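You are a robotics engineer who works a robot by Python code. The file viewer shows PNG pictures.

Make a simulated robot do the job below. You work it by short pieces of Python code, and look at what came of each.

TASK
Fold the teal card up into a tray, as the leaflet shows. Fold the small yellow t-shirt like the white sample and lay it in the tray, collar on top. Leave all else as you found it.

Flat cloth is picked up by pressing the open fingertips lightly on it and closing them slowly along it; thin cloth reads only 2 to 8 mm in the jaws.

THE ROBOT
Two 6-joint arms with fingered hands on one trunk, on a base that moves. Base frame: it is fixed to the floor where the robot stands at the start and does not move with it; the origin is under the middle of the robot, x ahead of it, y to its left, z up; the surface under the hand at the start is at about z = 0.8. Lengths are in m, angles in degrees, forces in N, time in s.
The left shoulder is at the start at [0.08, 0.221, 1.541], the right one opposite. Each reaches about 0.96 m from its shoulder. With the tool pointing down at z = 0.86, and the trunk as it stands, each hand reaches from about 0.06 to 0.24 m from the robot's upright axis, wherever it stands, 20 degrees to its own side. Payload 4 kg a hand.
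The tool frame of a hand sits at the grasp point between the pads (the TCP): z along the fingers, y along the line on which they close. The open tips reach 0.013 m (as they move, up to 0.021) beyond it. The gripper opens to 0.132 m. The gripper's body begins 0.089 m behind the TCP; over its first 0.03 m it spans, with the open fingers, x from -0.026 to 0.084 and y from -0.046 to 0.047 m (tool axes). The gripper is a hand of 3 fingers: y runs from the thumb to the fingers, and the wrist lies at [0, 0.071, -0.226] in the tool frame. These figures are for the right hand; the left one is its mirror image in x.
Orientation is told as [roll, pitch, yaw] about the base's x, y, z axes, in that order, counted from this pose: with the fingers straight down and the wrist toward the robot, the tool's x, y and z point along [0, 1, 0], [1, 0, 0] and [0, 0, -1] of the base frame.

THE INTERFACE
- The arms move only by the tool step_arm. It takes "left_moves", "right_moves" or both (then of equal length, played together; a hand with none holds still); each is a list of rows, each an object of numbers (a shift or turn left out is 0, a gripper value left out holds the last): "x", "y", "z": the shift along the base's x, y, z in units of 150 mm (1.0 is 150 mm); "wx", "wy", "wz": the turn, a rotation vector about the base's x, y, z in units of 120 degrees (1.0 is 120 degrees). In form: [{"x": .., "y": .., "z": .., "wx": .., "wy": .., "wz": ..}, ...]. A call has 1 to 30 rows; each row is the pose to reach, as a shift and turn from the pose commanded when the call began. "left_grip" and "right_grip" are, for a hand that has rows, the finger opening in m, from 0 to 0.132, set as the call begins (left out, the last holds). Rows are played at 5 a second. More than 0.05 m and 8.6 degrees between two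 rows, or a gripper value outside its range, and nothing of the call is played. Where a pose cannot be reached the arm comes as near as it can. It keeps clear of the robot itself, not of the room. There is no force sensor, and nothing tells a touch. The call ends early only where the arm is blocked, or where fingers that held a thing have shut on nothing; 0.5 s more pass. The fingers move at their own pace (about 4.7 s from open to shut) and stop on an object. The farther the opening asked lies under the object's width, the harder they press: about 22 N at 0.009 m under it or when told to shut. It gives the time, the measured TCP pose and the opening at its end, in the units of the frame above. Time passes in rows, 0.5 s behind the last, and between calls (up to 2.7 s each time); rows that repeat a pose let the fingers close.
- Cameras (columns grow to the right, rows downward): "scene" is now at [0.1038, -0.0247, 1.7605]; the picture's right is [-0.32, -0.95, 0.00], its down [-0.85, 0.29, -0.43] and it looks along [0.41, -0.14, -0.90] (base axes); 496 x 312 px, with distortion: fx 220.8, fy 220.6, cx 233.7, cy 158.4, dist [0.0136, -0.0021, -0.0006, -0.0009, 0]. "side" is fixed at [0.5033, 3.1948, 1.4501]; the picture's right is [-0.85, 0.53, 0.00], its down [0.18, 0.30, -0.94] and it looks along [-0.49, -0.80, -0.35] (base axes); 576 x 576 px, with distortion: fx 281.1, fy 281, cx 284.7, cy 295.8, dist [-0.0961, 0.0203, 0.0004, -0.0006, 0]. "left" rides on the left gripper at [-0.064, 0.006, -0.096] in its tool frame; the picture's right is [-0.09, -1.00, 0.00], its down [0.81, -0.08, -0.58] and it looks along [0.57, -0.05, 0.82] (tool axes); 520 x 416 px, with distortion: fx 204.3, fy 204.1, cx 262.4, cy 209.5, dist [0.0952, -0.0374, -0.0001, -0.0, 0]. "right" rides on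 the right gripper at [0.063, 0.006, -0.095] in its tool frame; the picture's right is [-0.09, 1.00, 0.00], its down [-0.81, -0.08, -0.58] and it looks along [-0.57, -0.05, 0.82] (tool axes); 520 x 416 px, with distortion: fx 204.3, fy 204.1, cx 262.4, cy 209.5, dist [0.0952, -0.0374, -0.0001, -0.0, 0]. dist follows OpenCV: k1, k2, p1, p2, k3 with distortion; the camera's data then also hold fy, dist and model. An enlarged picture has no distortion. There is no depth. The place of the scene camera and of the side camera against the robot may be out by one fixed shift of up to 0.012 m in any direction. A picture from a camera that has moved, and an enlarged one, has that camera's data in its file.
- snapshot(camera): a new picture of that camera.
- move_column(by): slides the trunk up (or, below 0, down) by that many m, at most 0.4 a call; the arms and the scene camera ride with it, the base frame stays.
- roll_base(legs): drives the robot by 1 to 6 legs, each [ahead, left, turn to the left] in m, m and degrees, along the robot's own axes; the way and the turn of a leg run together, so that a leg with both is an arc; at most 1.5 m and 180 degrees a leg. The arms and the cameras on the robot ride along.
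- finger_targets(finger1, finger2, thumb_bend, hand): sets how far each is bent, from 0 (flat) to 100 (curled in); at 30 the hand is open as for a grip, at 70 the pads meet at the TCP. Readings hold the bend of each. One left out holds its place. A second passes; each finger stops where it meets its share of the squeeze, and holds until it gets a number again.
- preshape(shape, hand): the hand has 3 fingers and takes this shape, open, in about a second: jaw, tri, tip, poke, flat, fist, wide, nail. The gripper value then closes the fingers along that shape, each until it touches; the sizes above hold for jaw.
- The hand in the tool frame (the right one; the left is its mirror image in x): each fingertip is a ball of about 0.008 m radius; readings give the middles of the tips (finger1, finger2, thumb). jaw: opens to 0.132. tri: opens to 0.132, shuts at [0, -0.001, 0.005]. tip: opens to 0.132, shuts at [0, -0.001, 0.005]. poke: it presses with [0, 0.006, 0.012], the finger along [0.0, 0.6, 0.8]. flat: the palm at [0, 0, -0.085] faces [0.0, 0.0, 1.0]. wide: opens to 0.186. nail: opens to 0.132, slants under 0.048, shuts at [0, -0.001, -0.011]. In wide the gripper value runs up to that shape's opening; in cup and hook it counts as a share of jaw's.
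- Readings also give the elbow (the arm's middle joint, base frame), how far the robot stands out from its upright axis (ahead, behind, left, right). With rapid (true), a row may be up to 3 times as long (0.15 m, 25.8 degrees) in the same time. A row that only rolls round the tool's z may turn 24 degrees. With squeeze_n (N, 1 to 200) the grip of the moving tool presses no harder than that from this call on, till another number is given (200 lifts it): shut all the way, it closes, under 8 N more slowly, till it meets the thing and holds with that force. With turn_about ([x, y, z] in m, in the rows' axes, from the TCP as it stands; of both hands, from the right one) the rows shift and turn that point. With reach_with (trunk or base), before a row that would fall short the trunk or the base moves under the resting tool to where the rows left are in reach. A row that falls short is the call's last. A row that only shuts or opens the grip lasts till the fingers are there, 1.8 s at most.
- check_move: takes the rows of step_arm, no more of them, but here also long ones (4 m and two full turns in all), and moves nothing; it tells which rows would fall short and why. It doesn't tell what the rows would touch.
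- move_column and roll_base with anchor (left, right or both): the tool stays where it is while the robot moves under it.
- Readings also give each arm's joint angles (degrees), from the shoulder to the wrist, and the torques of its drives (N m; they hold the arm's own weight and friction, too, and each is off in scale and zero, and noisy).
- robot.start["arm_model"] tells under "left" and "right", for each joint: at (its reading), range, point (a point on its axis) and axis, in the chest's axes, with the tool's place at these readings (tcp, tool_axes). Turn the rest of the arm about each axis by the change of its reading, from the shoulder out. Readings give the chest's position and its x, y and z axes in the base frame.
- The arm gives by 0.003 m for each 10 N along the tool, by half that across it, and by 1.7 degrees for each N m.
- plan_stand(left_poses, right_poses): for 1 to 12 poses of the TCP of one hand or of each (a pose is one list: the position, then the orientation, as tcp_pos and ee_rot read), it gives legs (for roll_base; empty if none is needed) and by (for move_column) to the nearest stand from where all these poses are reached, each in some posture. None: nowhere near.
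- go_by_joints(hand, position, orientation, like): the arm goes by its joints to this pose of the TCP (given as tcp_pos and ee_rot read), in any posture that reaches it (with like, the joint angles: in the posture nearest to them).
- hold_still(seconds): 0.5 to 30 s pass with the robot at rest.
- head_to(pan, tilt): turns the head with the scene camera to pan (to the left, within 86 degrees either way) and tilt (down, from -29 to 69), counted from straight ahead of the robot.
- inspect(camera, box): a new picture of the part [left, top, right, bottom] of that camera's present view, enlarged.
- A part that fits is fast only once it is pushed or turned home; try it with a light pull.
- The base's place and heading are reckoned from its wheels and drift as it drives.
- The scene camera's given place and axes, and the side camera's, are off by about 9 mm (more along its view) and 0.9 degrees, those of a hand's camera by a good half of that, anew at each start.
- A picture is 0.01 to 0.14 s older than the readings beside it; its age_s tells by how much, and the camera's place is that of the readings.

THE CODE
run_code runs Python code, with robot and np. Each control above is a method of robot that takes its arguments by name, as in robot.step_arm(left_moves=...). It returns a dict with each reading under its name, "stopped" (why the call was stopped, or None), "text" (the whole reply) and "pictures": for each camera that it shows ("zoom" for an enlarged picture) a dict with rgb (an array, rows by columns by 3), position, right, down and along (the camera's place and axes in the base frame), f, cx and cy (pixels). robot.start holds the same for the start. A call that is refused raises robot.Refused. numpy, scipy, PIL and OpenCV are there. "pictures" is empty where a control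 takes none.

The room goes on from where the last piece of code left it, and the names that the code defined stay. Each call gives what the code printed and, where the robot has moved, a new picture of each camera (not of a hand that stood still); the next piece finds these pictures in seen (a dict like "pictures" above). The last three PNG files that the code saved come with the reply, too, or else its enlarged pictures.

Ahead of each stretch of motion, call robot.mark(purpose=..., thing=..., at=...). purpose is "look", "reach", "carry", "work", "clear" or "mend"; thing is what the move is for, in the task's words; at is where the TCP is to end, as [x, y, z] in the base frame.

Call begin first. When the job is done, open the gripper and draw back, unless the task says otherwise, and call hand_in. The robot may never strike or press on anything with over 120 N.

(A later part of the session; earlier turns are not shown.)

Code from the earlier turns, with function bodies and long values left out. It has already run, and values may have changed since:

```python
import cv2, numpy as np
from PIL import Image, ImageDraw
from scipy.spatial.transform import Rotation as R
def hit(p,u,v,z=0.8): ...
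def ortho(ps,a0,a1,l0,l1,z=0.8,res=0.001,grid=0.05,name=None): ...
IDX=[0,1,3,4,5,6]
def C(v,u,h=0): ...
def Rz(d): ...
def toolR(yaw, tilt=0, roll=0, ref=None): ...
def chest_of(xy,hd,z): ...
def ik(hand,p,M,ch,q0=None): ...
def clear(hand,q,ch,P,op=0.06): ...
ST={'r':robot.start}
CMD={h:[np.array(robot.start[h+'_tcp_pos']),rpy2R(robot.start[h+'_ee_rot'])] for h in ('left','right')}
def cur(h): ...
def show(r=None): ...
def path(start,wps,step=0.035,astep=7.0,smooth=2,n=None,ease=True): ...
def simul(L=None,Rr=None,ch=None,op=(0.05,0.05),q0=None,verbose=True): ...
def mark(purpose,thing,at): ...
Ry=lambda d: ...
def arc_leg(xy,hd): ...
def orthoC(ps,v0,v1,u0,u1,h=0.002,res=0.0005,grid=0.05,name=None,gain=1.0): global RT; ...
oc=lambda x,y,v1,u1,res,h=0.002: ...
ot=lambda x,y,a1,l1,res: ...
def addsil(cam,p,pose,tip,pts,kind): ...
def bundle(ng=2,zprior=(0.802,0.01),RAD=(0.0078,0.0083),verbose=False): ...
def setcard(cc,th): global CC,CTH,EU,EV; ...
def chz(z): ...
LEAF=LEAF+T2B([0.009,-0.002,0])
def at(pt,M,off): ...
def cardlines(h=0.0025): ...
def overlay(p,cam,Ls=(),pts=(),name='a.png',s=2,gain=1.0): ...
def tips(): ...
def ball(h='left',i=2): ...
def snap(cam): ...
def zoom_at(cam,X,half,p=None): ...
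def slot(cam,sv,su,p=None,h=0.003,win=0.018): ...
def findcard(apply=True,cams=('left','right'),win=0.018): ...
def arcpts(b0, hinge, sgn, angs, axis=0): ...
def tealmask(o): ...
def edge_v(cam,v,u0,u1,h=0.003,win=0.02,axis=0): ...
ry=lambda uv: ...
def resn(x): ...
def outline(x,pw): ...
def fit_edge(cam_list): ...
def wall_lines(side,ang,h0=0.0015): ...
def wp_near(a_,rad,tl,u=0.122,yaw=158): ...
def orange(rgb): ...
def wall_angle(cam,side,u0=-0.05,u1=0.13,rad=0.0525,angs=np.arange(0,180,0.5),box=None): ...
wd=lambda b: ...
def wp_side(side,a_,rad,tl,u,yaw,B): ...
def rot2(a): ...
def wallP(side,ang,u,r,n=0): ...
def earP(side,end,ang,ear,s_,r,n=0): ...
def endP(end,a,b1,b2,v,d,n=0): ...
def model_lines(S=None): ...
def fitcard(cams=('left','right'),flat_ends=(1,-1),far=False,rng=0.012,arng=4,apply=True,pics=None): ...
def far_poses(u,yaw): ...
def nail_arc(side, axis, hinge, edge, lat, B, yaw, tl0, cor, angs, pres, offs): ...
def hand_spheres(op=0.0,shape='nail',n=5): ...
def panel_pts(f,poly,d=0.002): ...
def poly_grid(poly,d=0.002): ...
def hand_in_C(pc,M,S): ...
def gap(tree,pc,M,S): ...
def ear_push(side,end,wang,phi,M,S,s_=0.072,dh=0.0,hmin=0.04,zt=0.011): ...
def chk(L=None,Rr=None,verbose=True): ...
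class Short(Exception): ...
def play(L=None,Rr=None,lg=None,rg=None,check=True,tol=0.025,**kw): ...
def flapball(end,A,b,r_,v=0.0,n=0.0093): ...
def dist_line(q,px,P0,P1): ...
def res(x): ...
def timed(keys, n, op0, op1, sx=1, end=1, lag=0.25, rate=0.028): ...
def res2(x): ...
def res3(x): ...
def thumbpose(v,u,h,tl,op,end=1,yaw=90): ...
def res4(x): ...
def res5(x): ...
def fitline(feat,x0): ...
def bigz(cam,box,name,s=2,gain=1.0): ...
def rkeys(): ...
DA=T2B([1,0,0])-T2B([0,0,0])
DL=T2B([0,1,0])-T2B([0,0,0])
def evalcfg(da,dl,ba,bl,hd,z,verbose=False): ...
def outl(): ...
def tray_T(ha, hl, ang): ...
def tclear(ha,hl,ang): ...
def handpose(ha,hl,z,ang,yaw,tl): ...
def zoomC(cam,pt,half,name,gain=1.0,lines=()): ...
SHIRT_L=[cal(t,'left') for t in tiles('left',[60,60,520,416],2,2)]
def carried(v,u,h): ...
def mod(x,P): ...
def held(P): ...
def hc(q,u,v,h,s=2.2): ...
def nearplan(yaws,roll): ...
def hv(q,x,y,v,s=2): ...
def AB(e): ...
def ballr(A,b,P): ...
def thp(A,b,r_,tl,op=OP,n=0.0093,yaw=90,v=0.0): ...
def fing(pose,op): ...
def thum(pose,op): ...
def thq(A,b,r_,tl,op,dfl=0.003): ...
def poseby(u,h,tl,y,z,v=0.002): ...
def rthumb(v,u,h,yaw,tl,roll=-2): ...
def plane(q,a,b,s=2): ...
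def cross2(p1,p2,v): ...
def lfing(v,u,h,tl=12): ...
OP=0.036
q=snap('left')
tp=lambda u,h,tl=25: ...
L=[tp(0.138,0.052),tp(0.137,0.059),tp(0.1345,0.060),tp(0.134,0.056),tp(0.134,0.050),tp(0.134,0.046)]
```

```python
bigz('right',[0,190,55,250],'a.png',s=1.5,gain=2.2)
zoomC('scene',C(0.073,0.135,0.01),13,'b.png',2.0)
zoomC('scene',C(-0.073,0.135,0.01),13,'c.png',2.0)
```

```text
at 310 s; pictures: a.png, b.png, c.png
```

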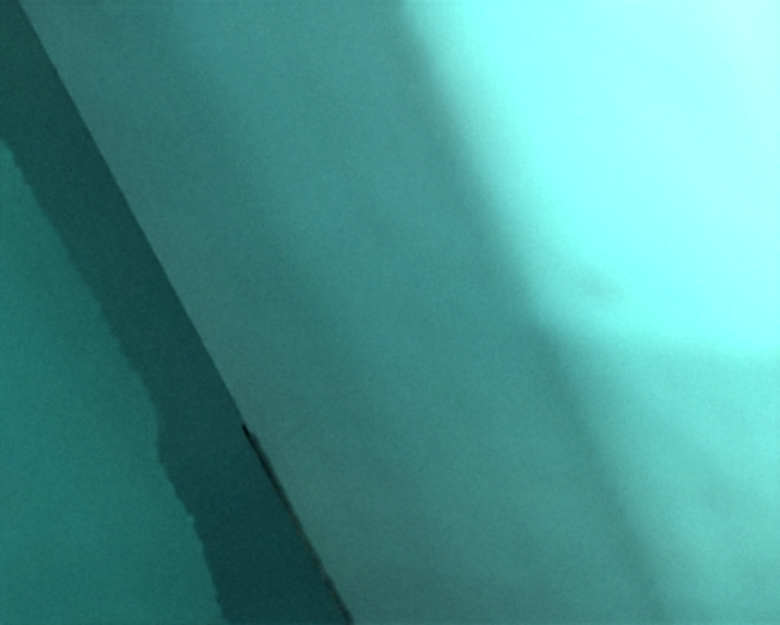

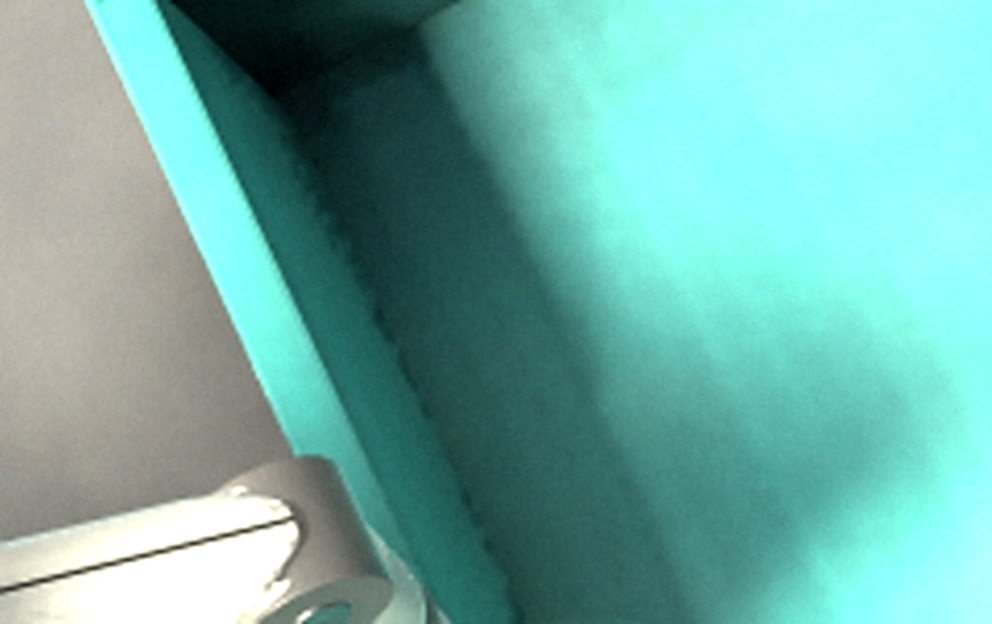

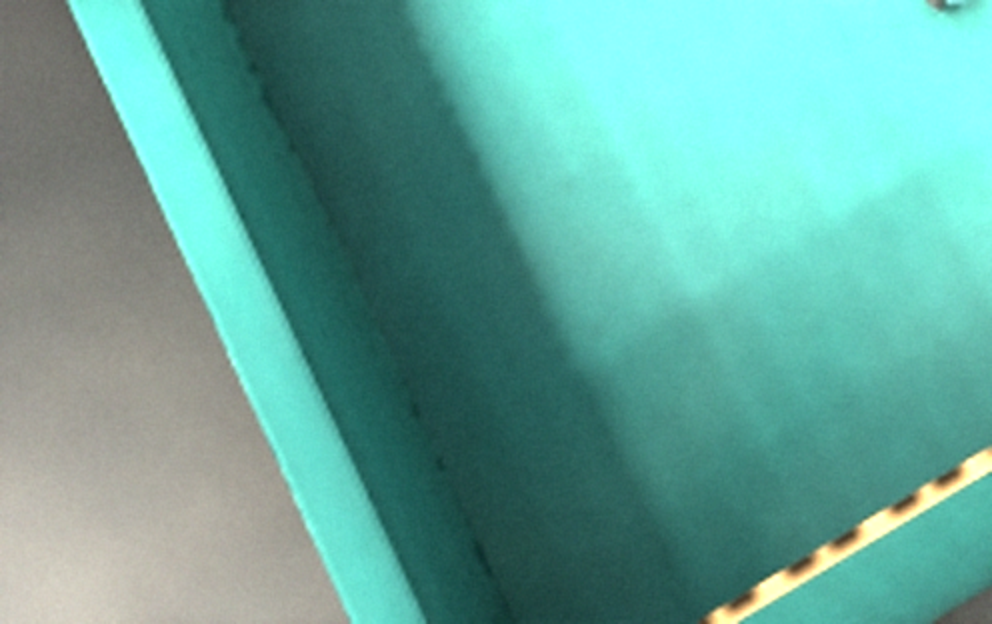

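```python
a=tp(0.137,0.062); b=tp(0.142,0.09,22); c=[C(-0.01,0.19,0.16),toolR(80,12)]
L=[tp(0.135,0.054),a]+path(a,[b,c])
mark('clear','teal card tray: left end wall',c[0])
play(L,tol=0.035)
bigz('right',[0,190,55,250],'a.png',s=1.2,gain=2.2)
zoomC('scene',C(0.0,0.0,0.02),55,'b.png',1.6)
```

```text
left C [-0.0088  0.1894  0.16  ] err mm [ 1.2 -0.6 -0. ] rot err 0.2 open 0.0349 bend [59.0, 59.0, 59.0] q [29.0, 3.1, 0.0, 89.6, 49.8, -111.5, 76.1]
right C [-0.033  -0.0301  0.0147] err mm [2.  0.9 9.7] rot err 1.0 open 0.1194 bend [34.0, 33.0, 34.0] q [-30.1, 26.0, 0.0, 35.0, 43.5, -66.8, 69.4]
stopped None chest z 1.5602 t 312.4
at 312 s; pictures: scene, left, side, a.png, b.png
```

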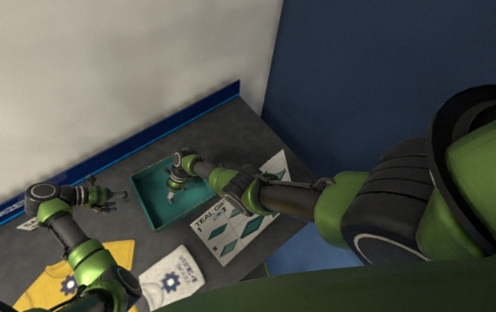

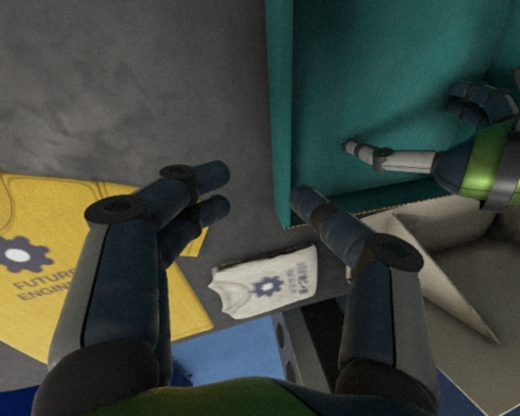

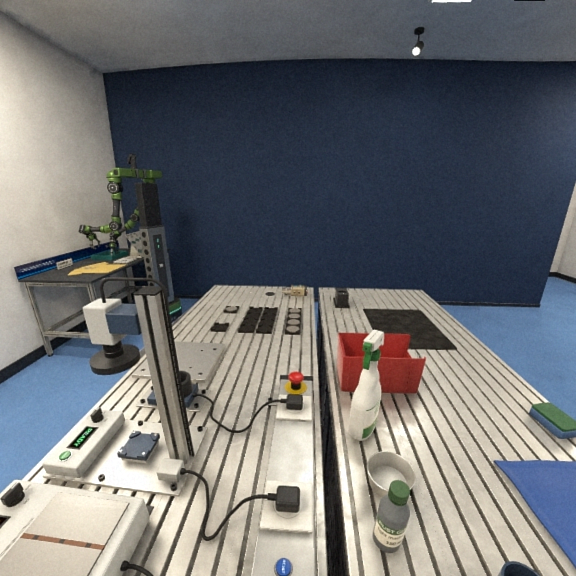

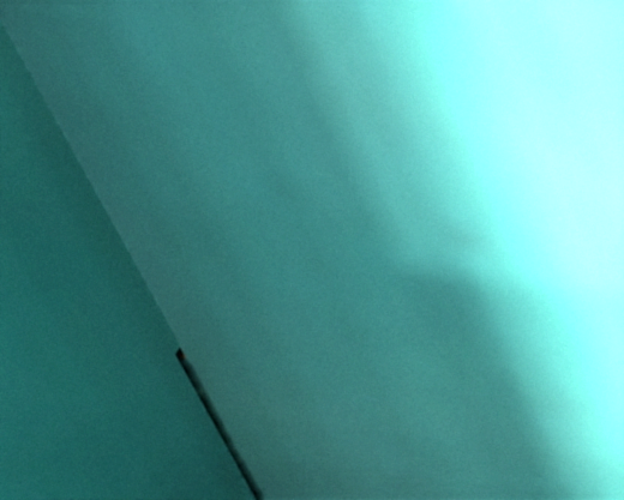

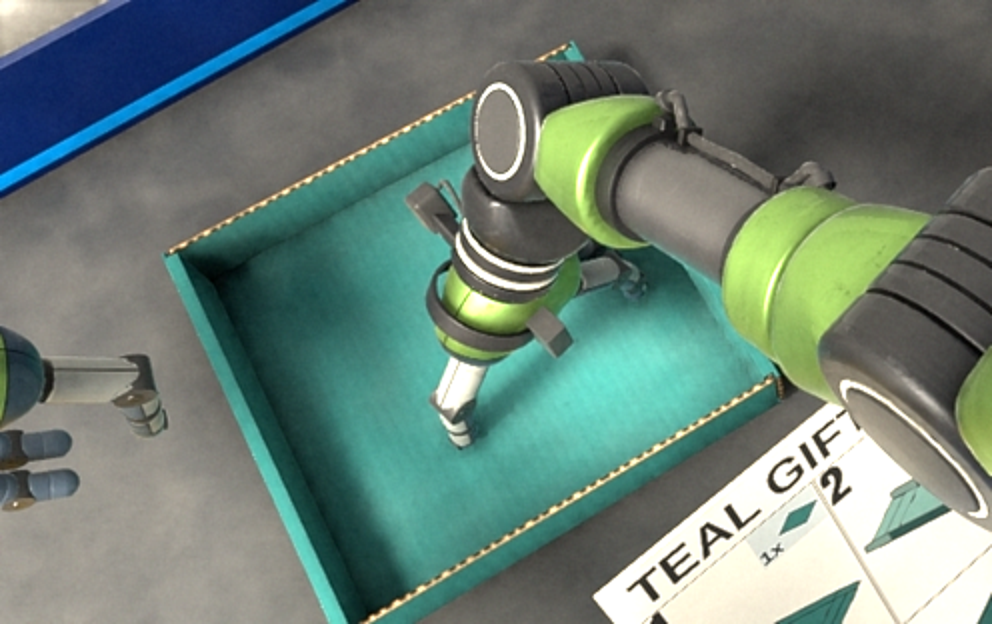

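```python
bigz('left',[200,235,330,330],'a.png',s=2,gain=1.3)
bigz('scene',[125,235,215,312],'b.png',s=2,gain=1.0)
im=ortho(SHIRT_L,0.25,0.95,0.0,0.8,0.803,0.0008,0.05,'c.png')
```

```text
at 312 s; pictures: a.png, b.png, c.png
```

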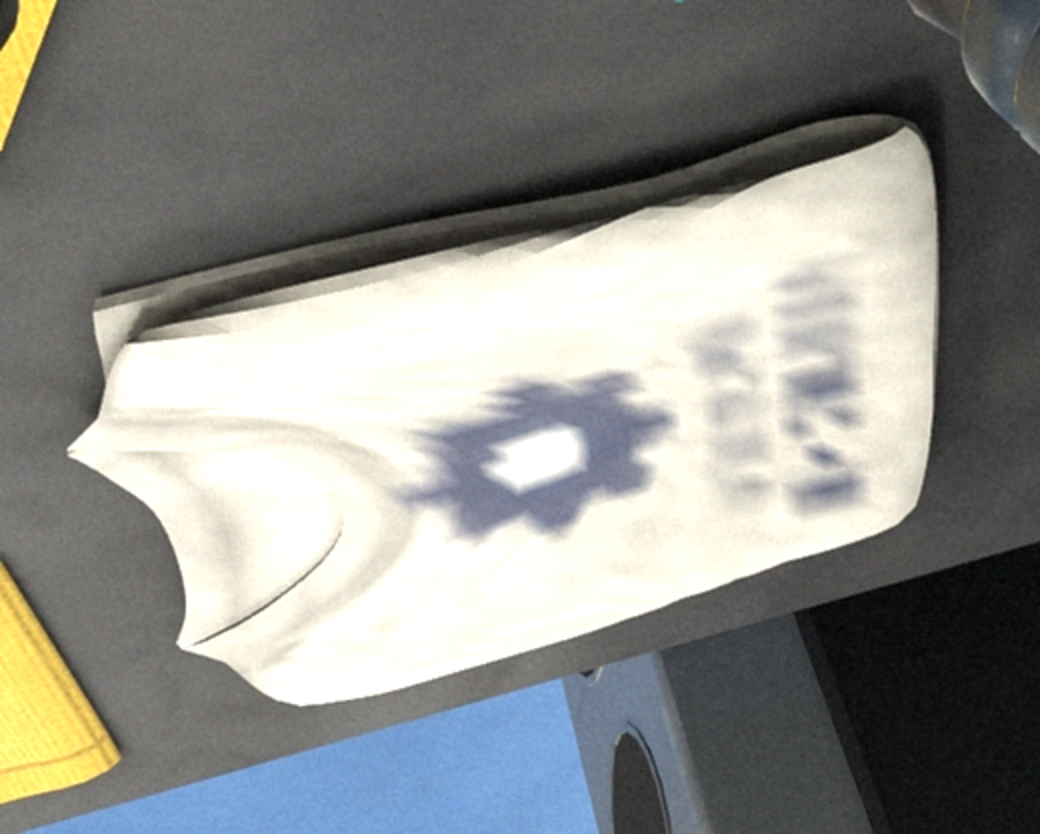

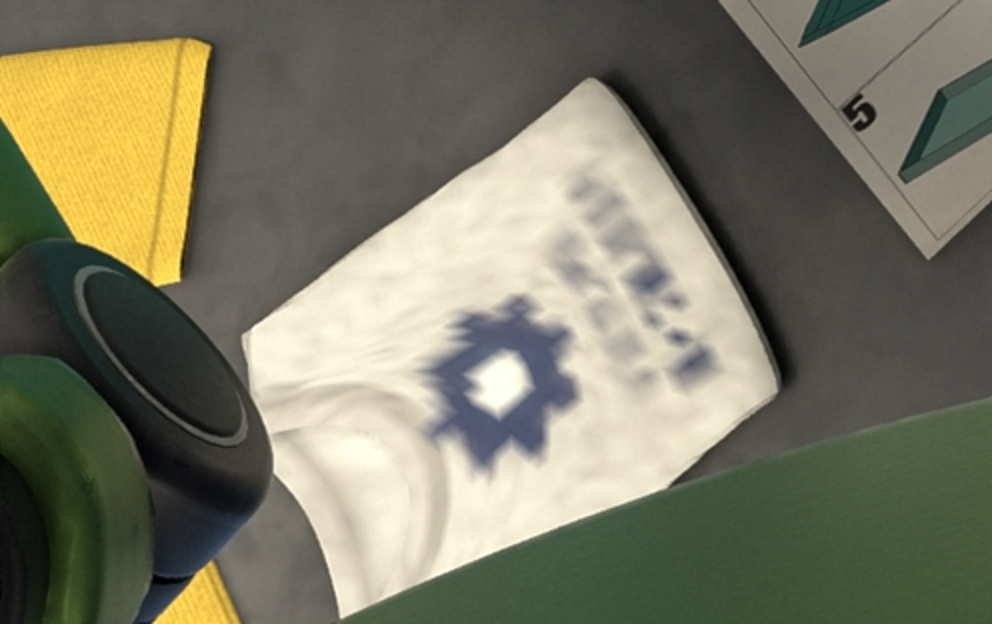

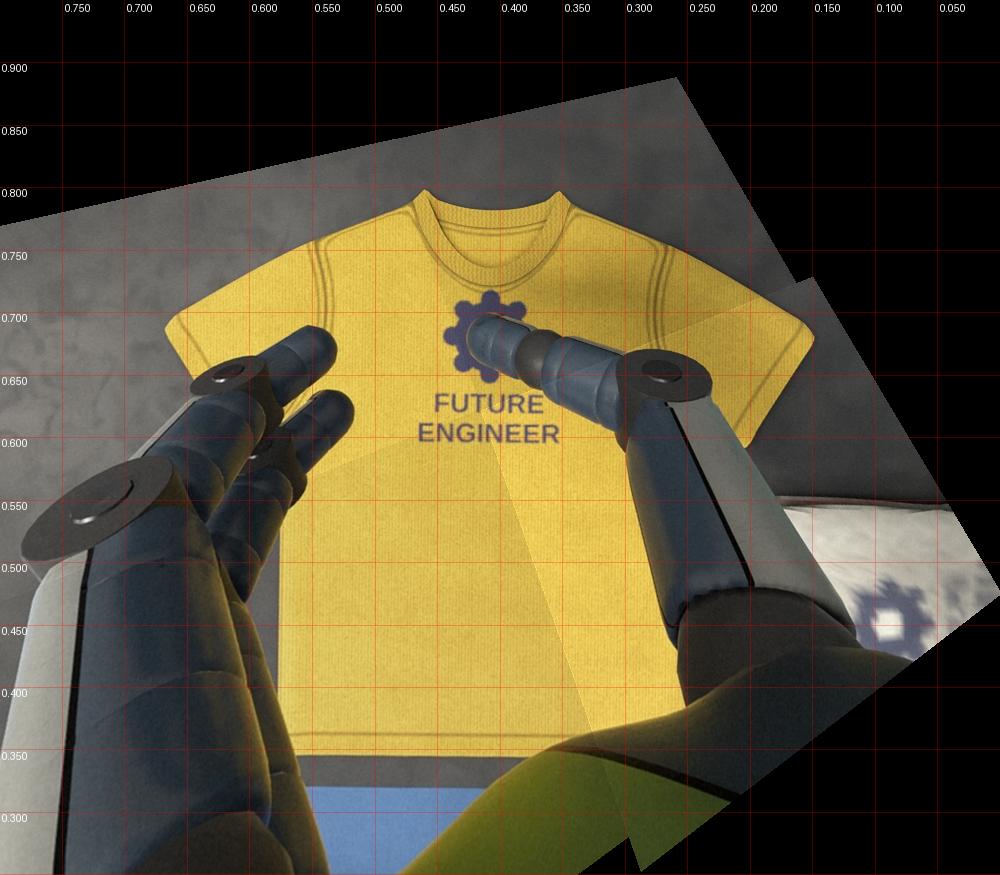

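```python
print(ST['r']['left_fingertips'], ST['r']['right_fingertips'])
print({k:v for k,v in ST['r'].items() if k not in ('pictures','text') and 'finger' not in k})
bigz('side',[0,140,220,370],'a.png',s=2)
```

```text
[[-0.0116, 0.0263, 0.0052], [0.0123, 0.0259, 0.0063], [0.0005, -0.0273, 0.0038]] [[0.0125, 0.0675, 0.0056], [-0.0118, 0.0689, 0.0063], [0.0001, -0.0696, 0.0046]]
{'stopped': None, 'clock': 312.4, 'left_tcp_pos': [0.6908, -0.3852, 0.96], 'left_ee_rot': [0.1, 11.9, 40.1], 'left_opening': 0.0349, 'left_shape': 'jaw', 'left_bend': [59.0, 59.0, 59.0], 'left_joint angles': [29.0, 3.1, 0.0, 89.6, 49.8, -111.5, 76.1], 'left_joint torques': [-0.12, 9.48, 0.35, 6.84, 0.84, 0.01, -0.18], 'left_elbow': [0.467, -0.169, 1.188], 'right_tcp_pos': [0.531, -0.5376, 0.8147], 'right_ee_rot': [1.7, -0.8, -113.5], 'right_opening': 0.1194, 'right_shape': 'jaw', 'right_bend': [34.0, 33.0, 34.0], 'right_joint angles': [-30.1, 26.0, 0.0, 35.0, 43.5, -66.8, 69.4], 'right_joint torques': [2.31, 6.39, -0.28, -0.14, -1.47, 1.87, -0.99], 'right_elbow': [0.24, -0.486, 1.24], "left joints allow a turn about the tool's z of": [0.0, -100.0], 'trunk travel left (down, up)': [-0.813, 0.027], 'robot x, y, heading': [0.1927, -0.2162, -53.7], 'stands out': [0.55, 0.29, 0.48, 0.32], 'chest position': [0.1895, -0.2095, 1.5602], 'chest axes': [[0.5926, -0.8055, 0.0009], [0.8055, 0.5926, -0.0008], [0.0001, 0.0012, 1.0]], 'head pan, tilt': [-18.7, 64.2]}
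at 312 s; pictures: a.png
```

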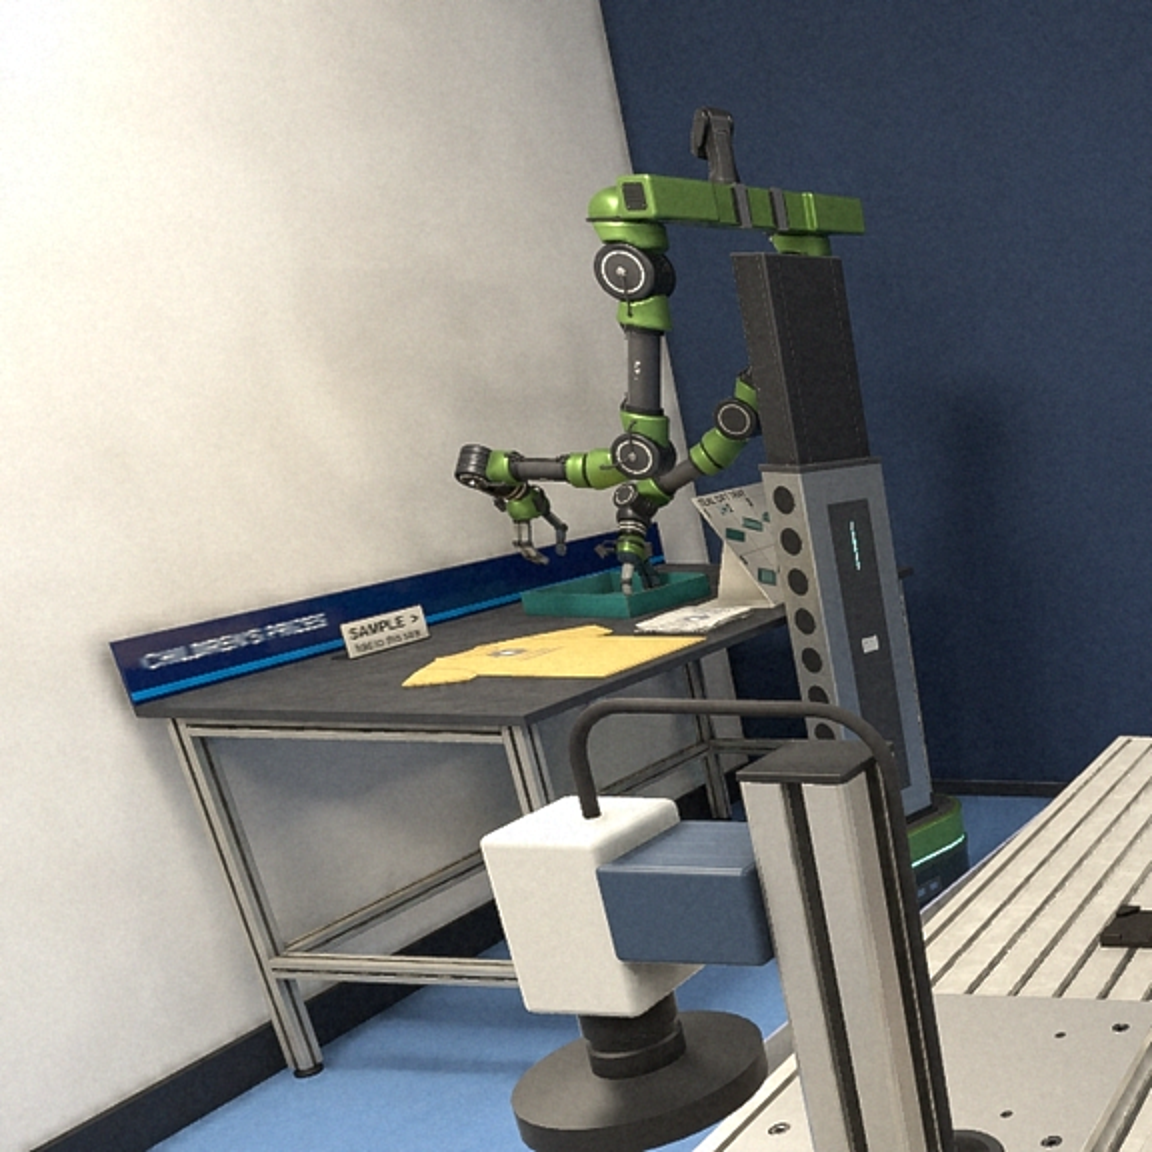

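```python
bigz('side',[58,250,88,270],'a.png',s=1)
am=robot.start['arm_model']
for h in am: 
    print(h, am[h] if not isinstance(am[h],dict) else {k:(v if k!='joints' else [(j['at'],j['range'],j['point'],j['axis']) for j in v]) for k,v in am[h].items()})
```

```text
left {'at': [-2.08, 57.69, 0.0, 15.42, 1.48, -112.99, 2.19], 'range': [[-107.0, 107.0], [-66.0, 124.0], [0.0, 0.0], [2.0, 147.0], [-164.0, 164.0], [-115.0, 115.0], [-172.0, 172.0]], 'point': [[0.0751, 0.2223, 0.1038], [0.0754, 0.2222, 0.0002], [0.1706, 0.2187, -0.0597], [0.4129, 0.2098, -0.1672], [0.5067, 0.2063, -0.235], [0.7293, 0.1982, -0.3019], [0.6846, 0.1981, -0.3558]], 'axis': [[-0.003, 0.0009, 1.0], [-0.0363, -0.9993, 0.0008], [0.0, 0.0, 0.0], [-0.0363, -0.9993, 0.0008], [-0.9571, 0.035, 0.2877], [-0.0289, -0.9993, 0.0255], [0.6393, 0.0011, 0.7689]], 'slides': [False, False, False, False, False, False, False], 'tcp': [0.6596, 0.1979, -0.5279], 'tool_axes': [[-0.0005, 1.0, -0.001], [1.0, 0.0005, 0.0045], [0.0045, -0.001, -1.0]]}
right {'at': [48.09, 14.19, 0.0, 71.66, -30.96, -111.78, -53.17], 'range': [[-107.0, 107.0], [-66.0, 124.0], [0.0, 0.0], [2.0, 147.0], [-164.0, 164.0], [-115.0, 115.0], [-172.0, 172.0]], 'point': [[0.0751, -0.2194, 0.1042], [0.0754, -0.2195, 0.0006], [0.0942, -0.2401, -0.1084], [0.1624, -0.3155, -0.3533], [0.2336, -0.3948, -0.3988], [0.3886, -0.5674, -0.415], [0.3439, -0.5675, -0.4689]], 'axis': [[0.003, -0.0009, -1.0], [-0.7442, -0.6679, -0.0016], [0.0, 0.0, 0.0], [-0.7442, -0.6679, -0.0016], [0.6664, -0.7423, -0.0697], [-0.6149, -0.6, 0.5118], [-0.6389, -0.0014, -0.7693]], 'slides': [False, False, False, False, False, False, False], 'tcp': [0.319, -0.5677, -0.641], 'tool_axes': [[-0.0014, 1.0, -0.0006], [1.0, 0.0014, 0.005], [0.005, -0.0006, -1.0]]}
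at 312 s; pictures: a.png
```

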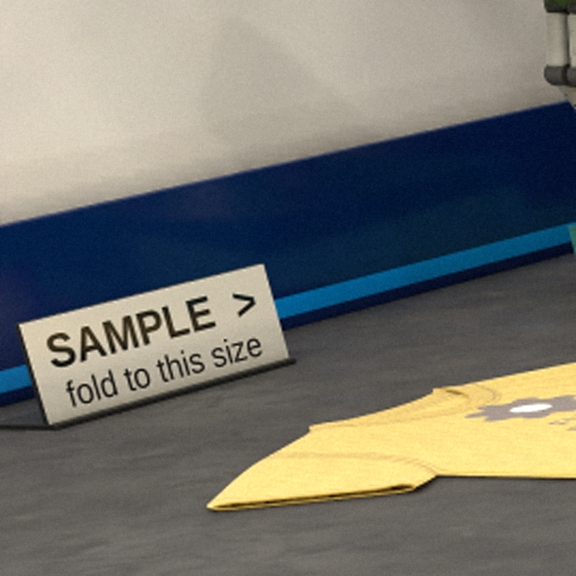

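```python
import time
def ikms(h,p,M,ch,seeds=None):
    sg=1
    seeds=seeds or [[20,20,0,60,45,-80,75],[20,20,0,60,-45,-80,-75],[0,0,0,90,0,-40,160],[0,0,0,90,0,-40,-160],[-40,20,0,60,45,-80,75],[-40,20,0,60,-45,-80,-75]]
    out=[]
    for s in seeds:
        q,ok=ik(h,p,M,ch,s)
        if ok and q[3]>30 and not any(np.abs(q-o).max()<3 for o in out): out.append(q)
    return out
ch0=chest_of((0,0),0,1.58)
t0=time.time()
for p in [(0.25,0.15,0.812),(0.45,0.15,0.812),(0.3,0.15,1.28),(0.45,0.15,1.28),(0.55,0.3,1.28)]:
    print(p)
    for yaw in range(-180,180,30):
        s=ikms('left',np.array(p),toolR(yaw,0,0,ref=0),ch0)
        print('  ',yaw,[list(np.round(q[IDX]).astype(int)) for q in s])
print(time.time()-t0)
```

```text
(0.25, 0.15, 0.812)
   -180 [[np.int64(-35), np.int64(-31), np.int64(91), np.int64(-42), np.int64(-34), np.int64(-114)]]
   -150 [[np.int64(-44), np.int64(-27), np.int64(90), np.int64(-46), np.int64(-60), np.int64(-82)]]
   -120 [[np.int64(-45), np.int64(-22), np.int64(87), np.int64(-39), np.int64(-79), np.int64(-63)]]
   -90 [[np.int64(-40), np.int64(-18), np.int64(84), np.int64(-30), np.int64(-94), np.int64(-45)]]
   -60 [[np.int64(-33), np.int64(-15), np.int64(81), np.int64(-18), np.int64(-103), np.int64(-26)]]
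   -30 [[np.int64(-25), np.int64(-13), np.int64(80), np.int64(-4), np.int64(-107), np.int64(-5)]]
   0 [[np.int64(-16), np.int64(-14), np.int64(81), np.int64(11), np.int64(-106), np.int64(15)]]
   30 [[np.int64(-8), np.int64(-16), np.int64(82), np.int64(24), np.int64(-99), np.int64(35)]]
   60 [[np.int64(-2), np.int64(-20), np.int64(85), np.int64(35), np.int64(-87), np.int64(54)]]
   90 [[np.int64(1), np.int64(-25), np.int64(88), np.int64(43), np.int64(-70), np.int64(72)]]
   120 [[np.int64(-3), np.int64(-29), np.int64(91), np.int64(47), np.int64(-47), np.int64(95)]]
   150 [[np.int64(-18), np.int64(-32), np.int64(92), np.int64(22), np.int64(-22), np.int64(150)]]
(0.45, 0.15, 0.812)
   -180 [[np.int64(-13), np.int64(-5), np.int64(73), np.int64(-17), np.int64(-29), np.int64(-155)]]
   -150 [[np.int64(-19), np.int64(-2), np.int64(70), np.int64(-42), np.int64(-47), np.int64(-108)]]
   -120 [[np.int64(-21), np.int64(3), np.int64(64), np.int64(-44), np.int64(-67), np.int64(-81)]]
   -90 [[np.int64(-21), np.int64(10), np.int64(55), np.int64(-37), np.int64(-83), np.int64(-59)]]
   -60 [[np.int64(-18), np.int64(16), np.int64(47), np.int64(-26), np.int64(-94), np.int64(-37)]]
   -30 [[np.int64(-14), np.int64(20), np.int64(40), np.int64(-11), np.int64(-99), np.int64(-14)]]
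   0 [[np.int64(-9), np.int64(21), np.int64(39), np.int64(6), np.int64(-99), np.int64(8)]]
   30 [[np.int64(-5), np.int64(17), np.int64(45), np.int64(21), np.int64(-96), np.int64(30)]]
   60 [[np.int64(-1), np.int64(11), np.int64(53), np.int64(34), np.int64(-87), np.int64(52)]]
   90 [[np.int64(0), np.int64(5), np.int64(62), np.int64(42), np.int64(-72), np.int64(74)]]
   120 [[np.int64(-1), np.int64(-1), np.int64(68), np.int64(44), np.int64(-53), np.int64(99)]]
   150 [[np.int64(-6), np.int64(-5), np.int64(72), np.int64(28), np.int64(-33), np.int64(137)]]
(0.3, 0.15, 1.28)
   -180 []
   -150 []
   -120 []
   -90 []
   -60 []
   -30 []
   0 []
   30 []
   60 []
   90 []
   120 []
   150 []
(0.45, 0.15, 1.28)
   -180 []
   -150 []
   -120 []
   -90 []
   -60 []
   -30 []
   0 []
   30 []
   60 []
   90 []
   120 []
   150 [[np.int64(-6), np.int64(12), np.int64(140), np.int64(16), np.int64(-114), np.int64(168)]]
(0.55, 0.3, 1.28)
   -180 []
   -150 [[np.int64(6), np.int64(23), np.int64(122), np.int64(-16), np.int64(-106), np.int64(-166)]]
   -120 [[np.int64(3), np.int64(25), np.int64(117), np.int64(-36), np.int64(-113), np.int64(-146)]]
   -90 []
   -60 []
   -30 []
   0 []
   30 []
   60 []
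   90 []
   120 []
   150 [[np.int64(16), np.int64(24), np.int64(119), np.int64(30), np.int64(-110), np.int64(153)]]
1.0225517749786377
at 312 s; pictures: none, as the robot has not moved
```

```python
def TT(a,l,h=0.0): return RT@np.array([a,l,0.8+h])
def TR(yaw,tilt=0,roll=0,da=0,dl=0):
    # orientation in the table frame; da/dl lean the top of the hand toward +a/+l (deg)
    return R.from_rotvec(np.radians(da)*DL-np.radians(dl)*DA).as_matrix()@toolR(yaw,tilt,roll,ref=-36)
def chT(a,l,hd,z): return chest_of(TT(a,l)[:2],hd-36,z)
def toT(p): 
    t=RT.T@np.array(p); return np.array([t[0],t[1],t[2]-0.8])
qs=lambda q:[int(round(x)) for x in q[IDX]]
print(DA,DL,RT)
for ba in (0.10,0.15,0.20):
  for cz in (1.58,1.5):
    ch=chT(ba,0.47,0,cz); print('base',ba,cz)
    for yaw in (135,):
        print('   pick',[qs(q) for q in ikms('left',TT(0.385,0.545,0.013),TR(yaw),ch)],[qs(q) for q in ikms('right',TT(0.385,0.275,0.013),TR(-yaw),ch)])
        for da in (-30,-45,-60,-75):
            print('   top',da,[qs(q) for q in ikms('left',TT(0.40,0.625,0.46),TR(yaw,da=da),ch)],[qs(q) for q in ikms('right',TT(0.40,0.375,0.46),TR(-yaw,da=da),ch)])
        for da in (0,-20):
            print('   end',da,[qs(q) for q in ikms('left',TT(0.82,0.625,0.02),TR(yaw,da=da),ch)],[qs(q) for q in ikms('right',TT(0.82,0.375,0.02),TR(-yaw,da=da),ch)])
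```

```text
[ 0.809  -0.5878  0.    ] [0.5878 0.809  0.    ] [[ 0.809   0.5878  0.    ]
 [-0.5878  0.809   0.    ]
 [ 0.      0.      1.    ]]
base 0.1 1.58
   pick [[-32, -23, 88, 19, -27, 152]] [[8, -26, 89, 45, -46, 99]]
   top -30 [] []
   top -45 [] []
   top -60 [] []
   top -75 [] [[-100, -50, 140, 75, 72, 50], [-100, -50, 140, -105, -72, -130]]
   end 0 [] []
   end -20 [] []
base 0.1 1.5
   pick [[-32, -28, 105, 14, -39, 159]] [[8, -32, 107, 39, -56, 110]]
   top -30 [] []
   top -45 [] []
   top -60 [] []
   top -75 [] []
   end 0 [] []
   end -20 [[-2, 30, 35, 64, -29, 83]] [[-9, 32, 32, 64, -23, 86]]
base 0.15 1.58
   pick [] [[12, -33, 92, 48, -47, 92]]
   top -30 [] []
   top -45 [] []
   top -60 [] []
   top -75 [] []
   end 0 [] []
   end -20 [] []
base 0.15 1.5
   pick [] [[12, -39, 110, 41, -55, 103]]
   top -30 [] []
   top -45 [] []
   top -60 [] []
   top -75 [] []
   end 0 [[-2, 32, 37, 39, -45, 114]] [[-8, 34, 34, 37, -40, 120]]
   end -20 [[-2, 17, 55, 53, -33, 96]] [[-9, 19, 53, 48, -27, 104]]
base 0.2 1.58
   pick [[-61, -32, 92, -27, -23, -143]] [[23, -38, 94, 50, -51, 81]]
   top -30 [] []
   top -45 [] []
   top -60 [] []
   top -75 [] []
   end 0 [] []
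   end -20 [[-2, 17, 40, 78, -26, 67], [-2, 17, 40, -102, 26, -113]] [[-11, 19, 37, 83, -19, 67], [-11, 19, 37, -97, 19, -113]]
base 0.2 1.5
   pick [[-61, -39, 110, -18, -34, -152]] [[23, -45, 112, 45, -58, 90]]
   top -30 [] []
   top -45 [] []
   top -60 [] []
   top -75 [] []
   end 0 [[-2, 20, 57, 35, -51, 121]] [[-9, 21, 55, 31, -47, 128]]
   end -20 [[-2, 8, 68, 49, -35, 101]] [[-11, 9, 66, 42, -29, 112]]
at 312 s; pictures: none, as the robot has not moved
```

```python
ch=chT(0,0,0,1.585)
for yaw in (90,120,150):
  for da in (0,-30,-60,-80):
    row=[]
    for x in (0.2,0.3,0.4,0.5,0.6,0.7):
        s=ikms('left',TT(x,0.13,0.15),TR(yaw,da=da),ch)
        best=None
        for q in s:
            h=0.15
            while h<0.7:
                qn,ok=ik('left',TT(x,0.13,h+0.02),TR(yaw,da=da),ch,q)
                if not ok: break
                q=qn; h+=0.02
            best=max(best or 0,h)
        row.append(None if best is None else round(best,2))
    print(yaw,da,row)
```

```text
90 0 [0.29, 0.35, 0.35, 0.37, 0.41, None]
90 -30 [0.23, 0.33, 0.39, 0.51, 0.57, 0.67]
90 -60 [0.23, 0.21, 0.41, 0.49, 0.71, 0.71]
90 -80 [0.29, 0.45, 0.47, 0.53, 0.71, None]
120 0 [0.29, 0.35, 0.43, 0.47, 0.53, 0.67]
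120 -30 [0.23, 0.33, 0.39, 0.57, 0.71, 0.71]
120 -60 [0.25, 0.41, 0.43, 0.51, 0.71, 0.71]
120 -80 [0.31, 0.41, 0.51, 0.57, 0.71, None]
150 0 [0.29, 0.33, 0.45, 0.51, 0.57, 0.71]
150 -30 [0.19, 0.35, 0.39, 0.51, 0.71, 0.71]
150 -60 [0.25, 0.45, 0.45, 0.31, 0.19, 0.71]
150 -80 [0.33, 0.53, 0.53, 0.51, None, None]
at 312 s; pictures: none, as the robot has not moved
```

```python
s=snap('side')
for z in (0.75,0.9):
    print([np.round(toT(hit(s,u,v,z))[:2],2) for u,v in ((213,286),(315,287),(420,290))])
# base footprint / table leg
print('leg foot',np.round(toT(hit(s,59,345,0.0)),2))
x0,y0,h0=ST['r']['robot x, y, heading']
def RB(x,y,h,yaw,da=0):  # pose in the robot's present frame
    x0,y0,h0=ST['r']['robot x, y, heading']
    return [np.array([x0,y0,0.8+h])+Rz(h0)@np.array([x,y,0]), Rz(h0+36)@TR(yaw,da=da)]
Lw=RB(0.47,0.20,0.26,130); Rw=RB(0.45,-0.20,0.33,-130)
print(toT(Lw[0]),toT(Rw[0]))
r0=[cur('right')[0]+[0,0,0.002],CMD['right'][1]]
Rr=[r0]+path(r0,[[r0[0]+[0,0,0.12],toolR(-78)],Rw],step=0.04,astep=7.5)
L=path(CMD['left'],[Lw],n=len(Rr))
q,bad,w=simul(L,Rr,op=(0.055,0.1))
print(chk(L,Rr))
ST_A=(-0.09,0.46,0)
leg=arc_leg(TT(*ST_A[:2])[:2],ST_A[2]-36); print(leg)
# sweep of the arc
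def arc_states(leg,n=12):
    x0,y0,h0=ST['r']['robot x, y, heading']; out=[]
    for t in np.linspace(0,1,n):
        th=np.radians(leg[2])*t
        if abs(th)<1e-6: d=np.array(leg[:2])*t
        else: d=np.array([[np.sin(th),-(1-np.cos(th))],[1-np.cos(th),np.sin(th)]])/th@(np.array(leg[:2])*t)
        out.append((np.array([x0,y0])+(Rz(h0)@np.r_[d,0])[:2],h0+np.degrees(th)))
    return out
for xy,hd in arc_states(leg):
    ch=chest_of(xy,hd,1.56)
    print(np.round(toT(np.r_[xy,0.8])[:2],3),round(hd+36,1),clear('right',q['right'],ch,LEAF),clear('left',q['left'],ch,LEAF))
```

```text
[array([-0.75,  0.83]), array([-1.56,  0.79]), array([-2.37,  0.8 ])]
[array([-0.91,  1.27]), array([-1.54,  1.24]), array([-2.18,  1.25])]
leg foot [ 1.06  0.64 -0.8 ]
[ 0.7915 -0.014   0.26  ] [ 0.6509 -0.389   0.33  ]
n 15 bad [] {'l-leaf': (0.169, 'elb', 14), 'l-board': (0.194, 'cam', 1), 'r-leaf': (0.035, 'fore', 1), 'r-board': (0.228, 'cam', 0), 'arms': (0.093, 't2/t', 4)} maxjump {'left': 4, 'right': 11} end q {'left': array([  5.,  -2., 115.,  32., -88., 131.]), 'right': array([  6.,  -0., 126.,  33., -99., 137.])}
check: ok
True
[-0.4505796806818497, 0.4598775189692392, 17.700000000000003]
[ 0.283 -0.062] -17.7 (0.076, 'f2') (0.164, 'elb')
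[ 0.256 -0.01 ] -16.1 (0.068, 'f2') (0.212, 'elb')
[0.227 0.041] -14.5 (0.061, 'f2') (0.26, 't2')
[0.198 0.092] -12.9 (0.054, 'f2') (0.277, 't')
[0.166 0.141] -11.3 (0.051, 'f2') (0.308, 't')
[0.134 0.19 ] -9.7 (0.052, 'f2') (0.349, 't')
[0.099 0.237] -8.0 (0.064, 'f2') (0.397, 't')
[0.064 0.284] -6.4 (0.109, 'f2') (0.451, 't')
[0.027 0.33 ] -4.8 (0.166, 'f2') (0.508, 't')
[-0.01   0.374] -3.2 (0.222, 'cam') (0.567, 't')
[-0.05   0.418] -1.6 (0.272, 'cam') (0.628, 't')
[-0.09  0.46] 0.0 (0.328, 'cam') (0.69, 't')
at 312 s; pictures: scene, side
```

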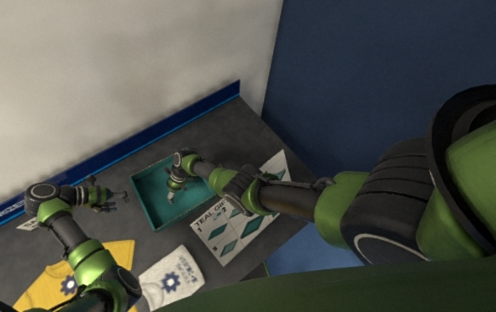

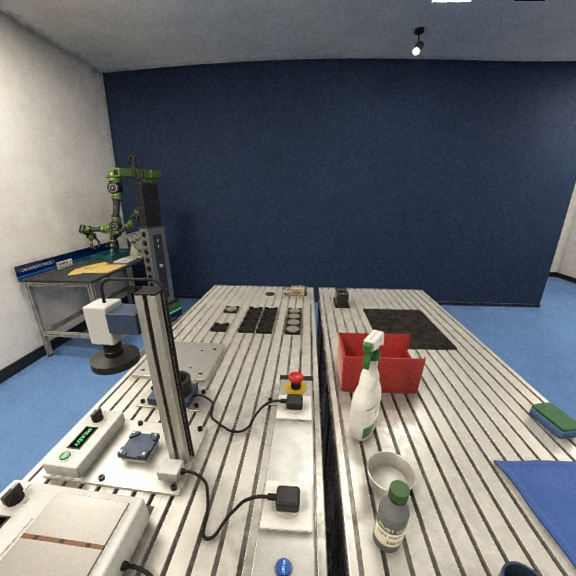

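```python
Lw=RB(0.47,0.18,0.26,130); Rw=RB(0.46,-0.20,0.35,-130)
Rr=[r0]+path(r0,[[r0[0]+[0,0,0.12],toolR(-78)],Rw],step=0.04,astep=7.5)
L=path(CMD['left'],[Lw],n=len(Rr))
q,bad,w=simul(L,Rr,op=(0.055,0.12))
mark('clear','teal card tray',Rw[0])
play(L,Rr,lg=0.055)
zoomC('scene',C(0.0,0.0,0.02),55,'b.png',1.6)
```

```text
n 15 bad [] {'l-leaf': (0.163, 'elb', 14), 'l-board': (0.195, 'cam', 0), 'r-leaf': (0.035, 'fore', 1), 'r-board': (0.228, 'cam', 0), 'arms': (0.084, 't2/t', 4)} maxjump {'left': 5, 'right': 11} end q {'left': array([  2.,  -2., 115.,  30., -87., 134.]), 'right': array([   6.,    3.,  126.,   33., -102.,  139.])}
left C [0.0009 0.062  0.2601] err mm [ 0.5 -0.3  0.1] rot err 0.3 open 0.0541 bend [53.0, 53.0, 53.0] q [2.3, -2.6, 0.0, 116.2, 30.9, -86.9, 133.6]
right C [-0.0987 -0.3064  0.3495] err mm [ 0.3 -1.8 -0.5] rot err 0.2 open 0.1203 bend [34.0, 34.0, 33.0] q [5.9, 2.4, 0.0, 127.3, 32.8, -102.2, 139.3]
stopped None chest z 1.5601 t 316.9
at 317 s; pictures: scene, right, left, side, b.png
```

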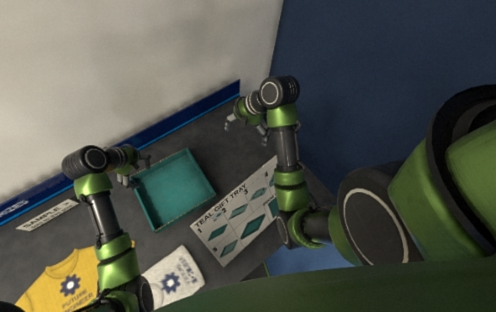

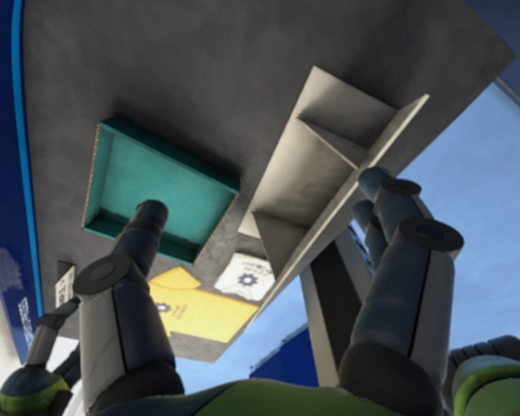

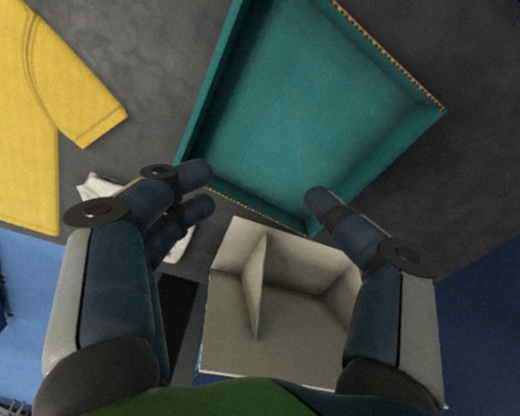

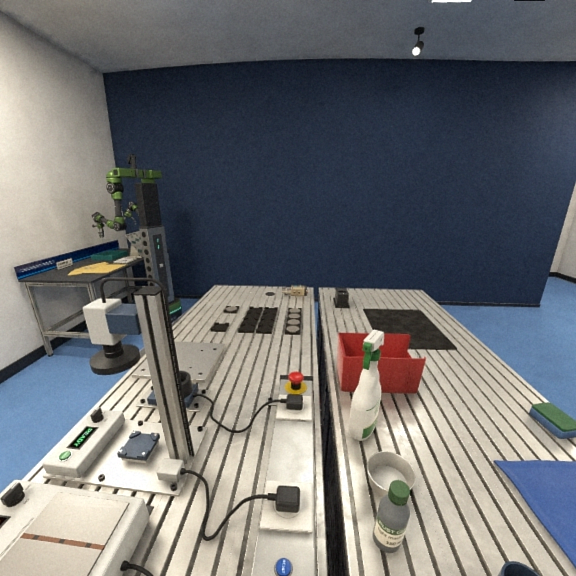

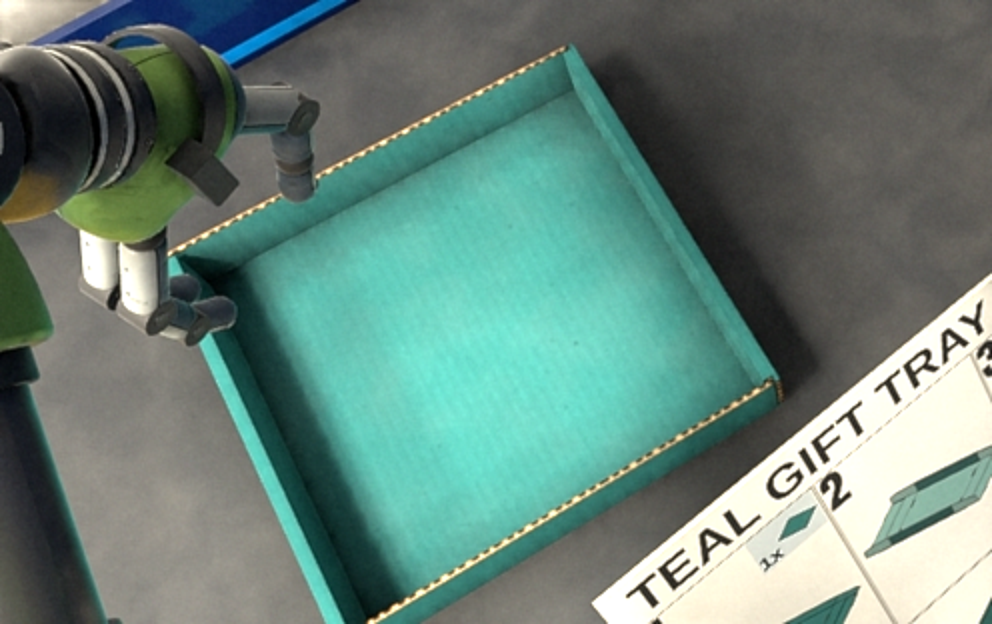

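```python
bigz('right',[75,205,205,275],'a.png',s=2,gain=1.8)
bigz('left',[310,80,450,240],'b.png',s=2,gain=1.8)
bigz('left',[170,0,280,190],'c.png',s=2,gain=1.8)
```

```text
at 317 s; pictures: a.png, b.png, c.png
```

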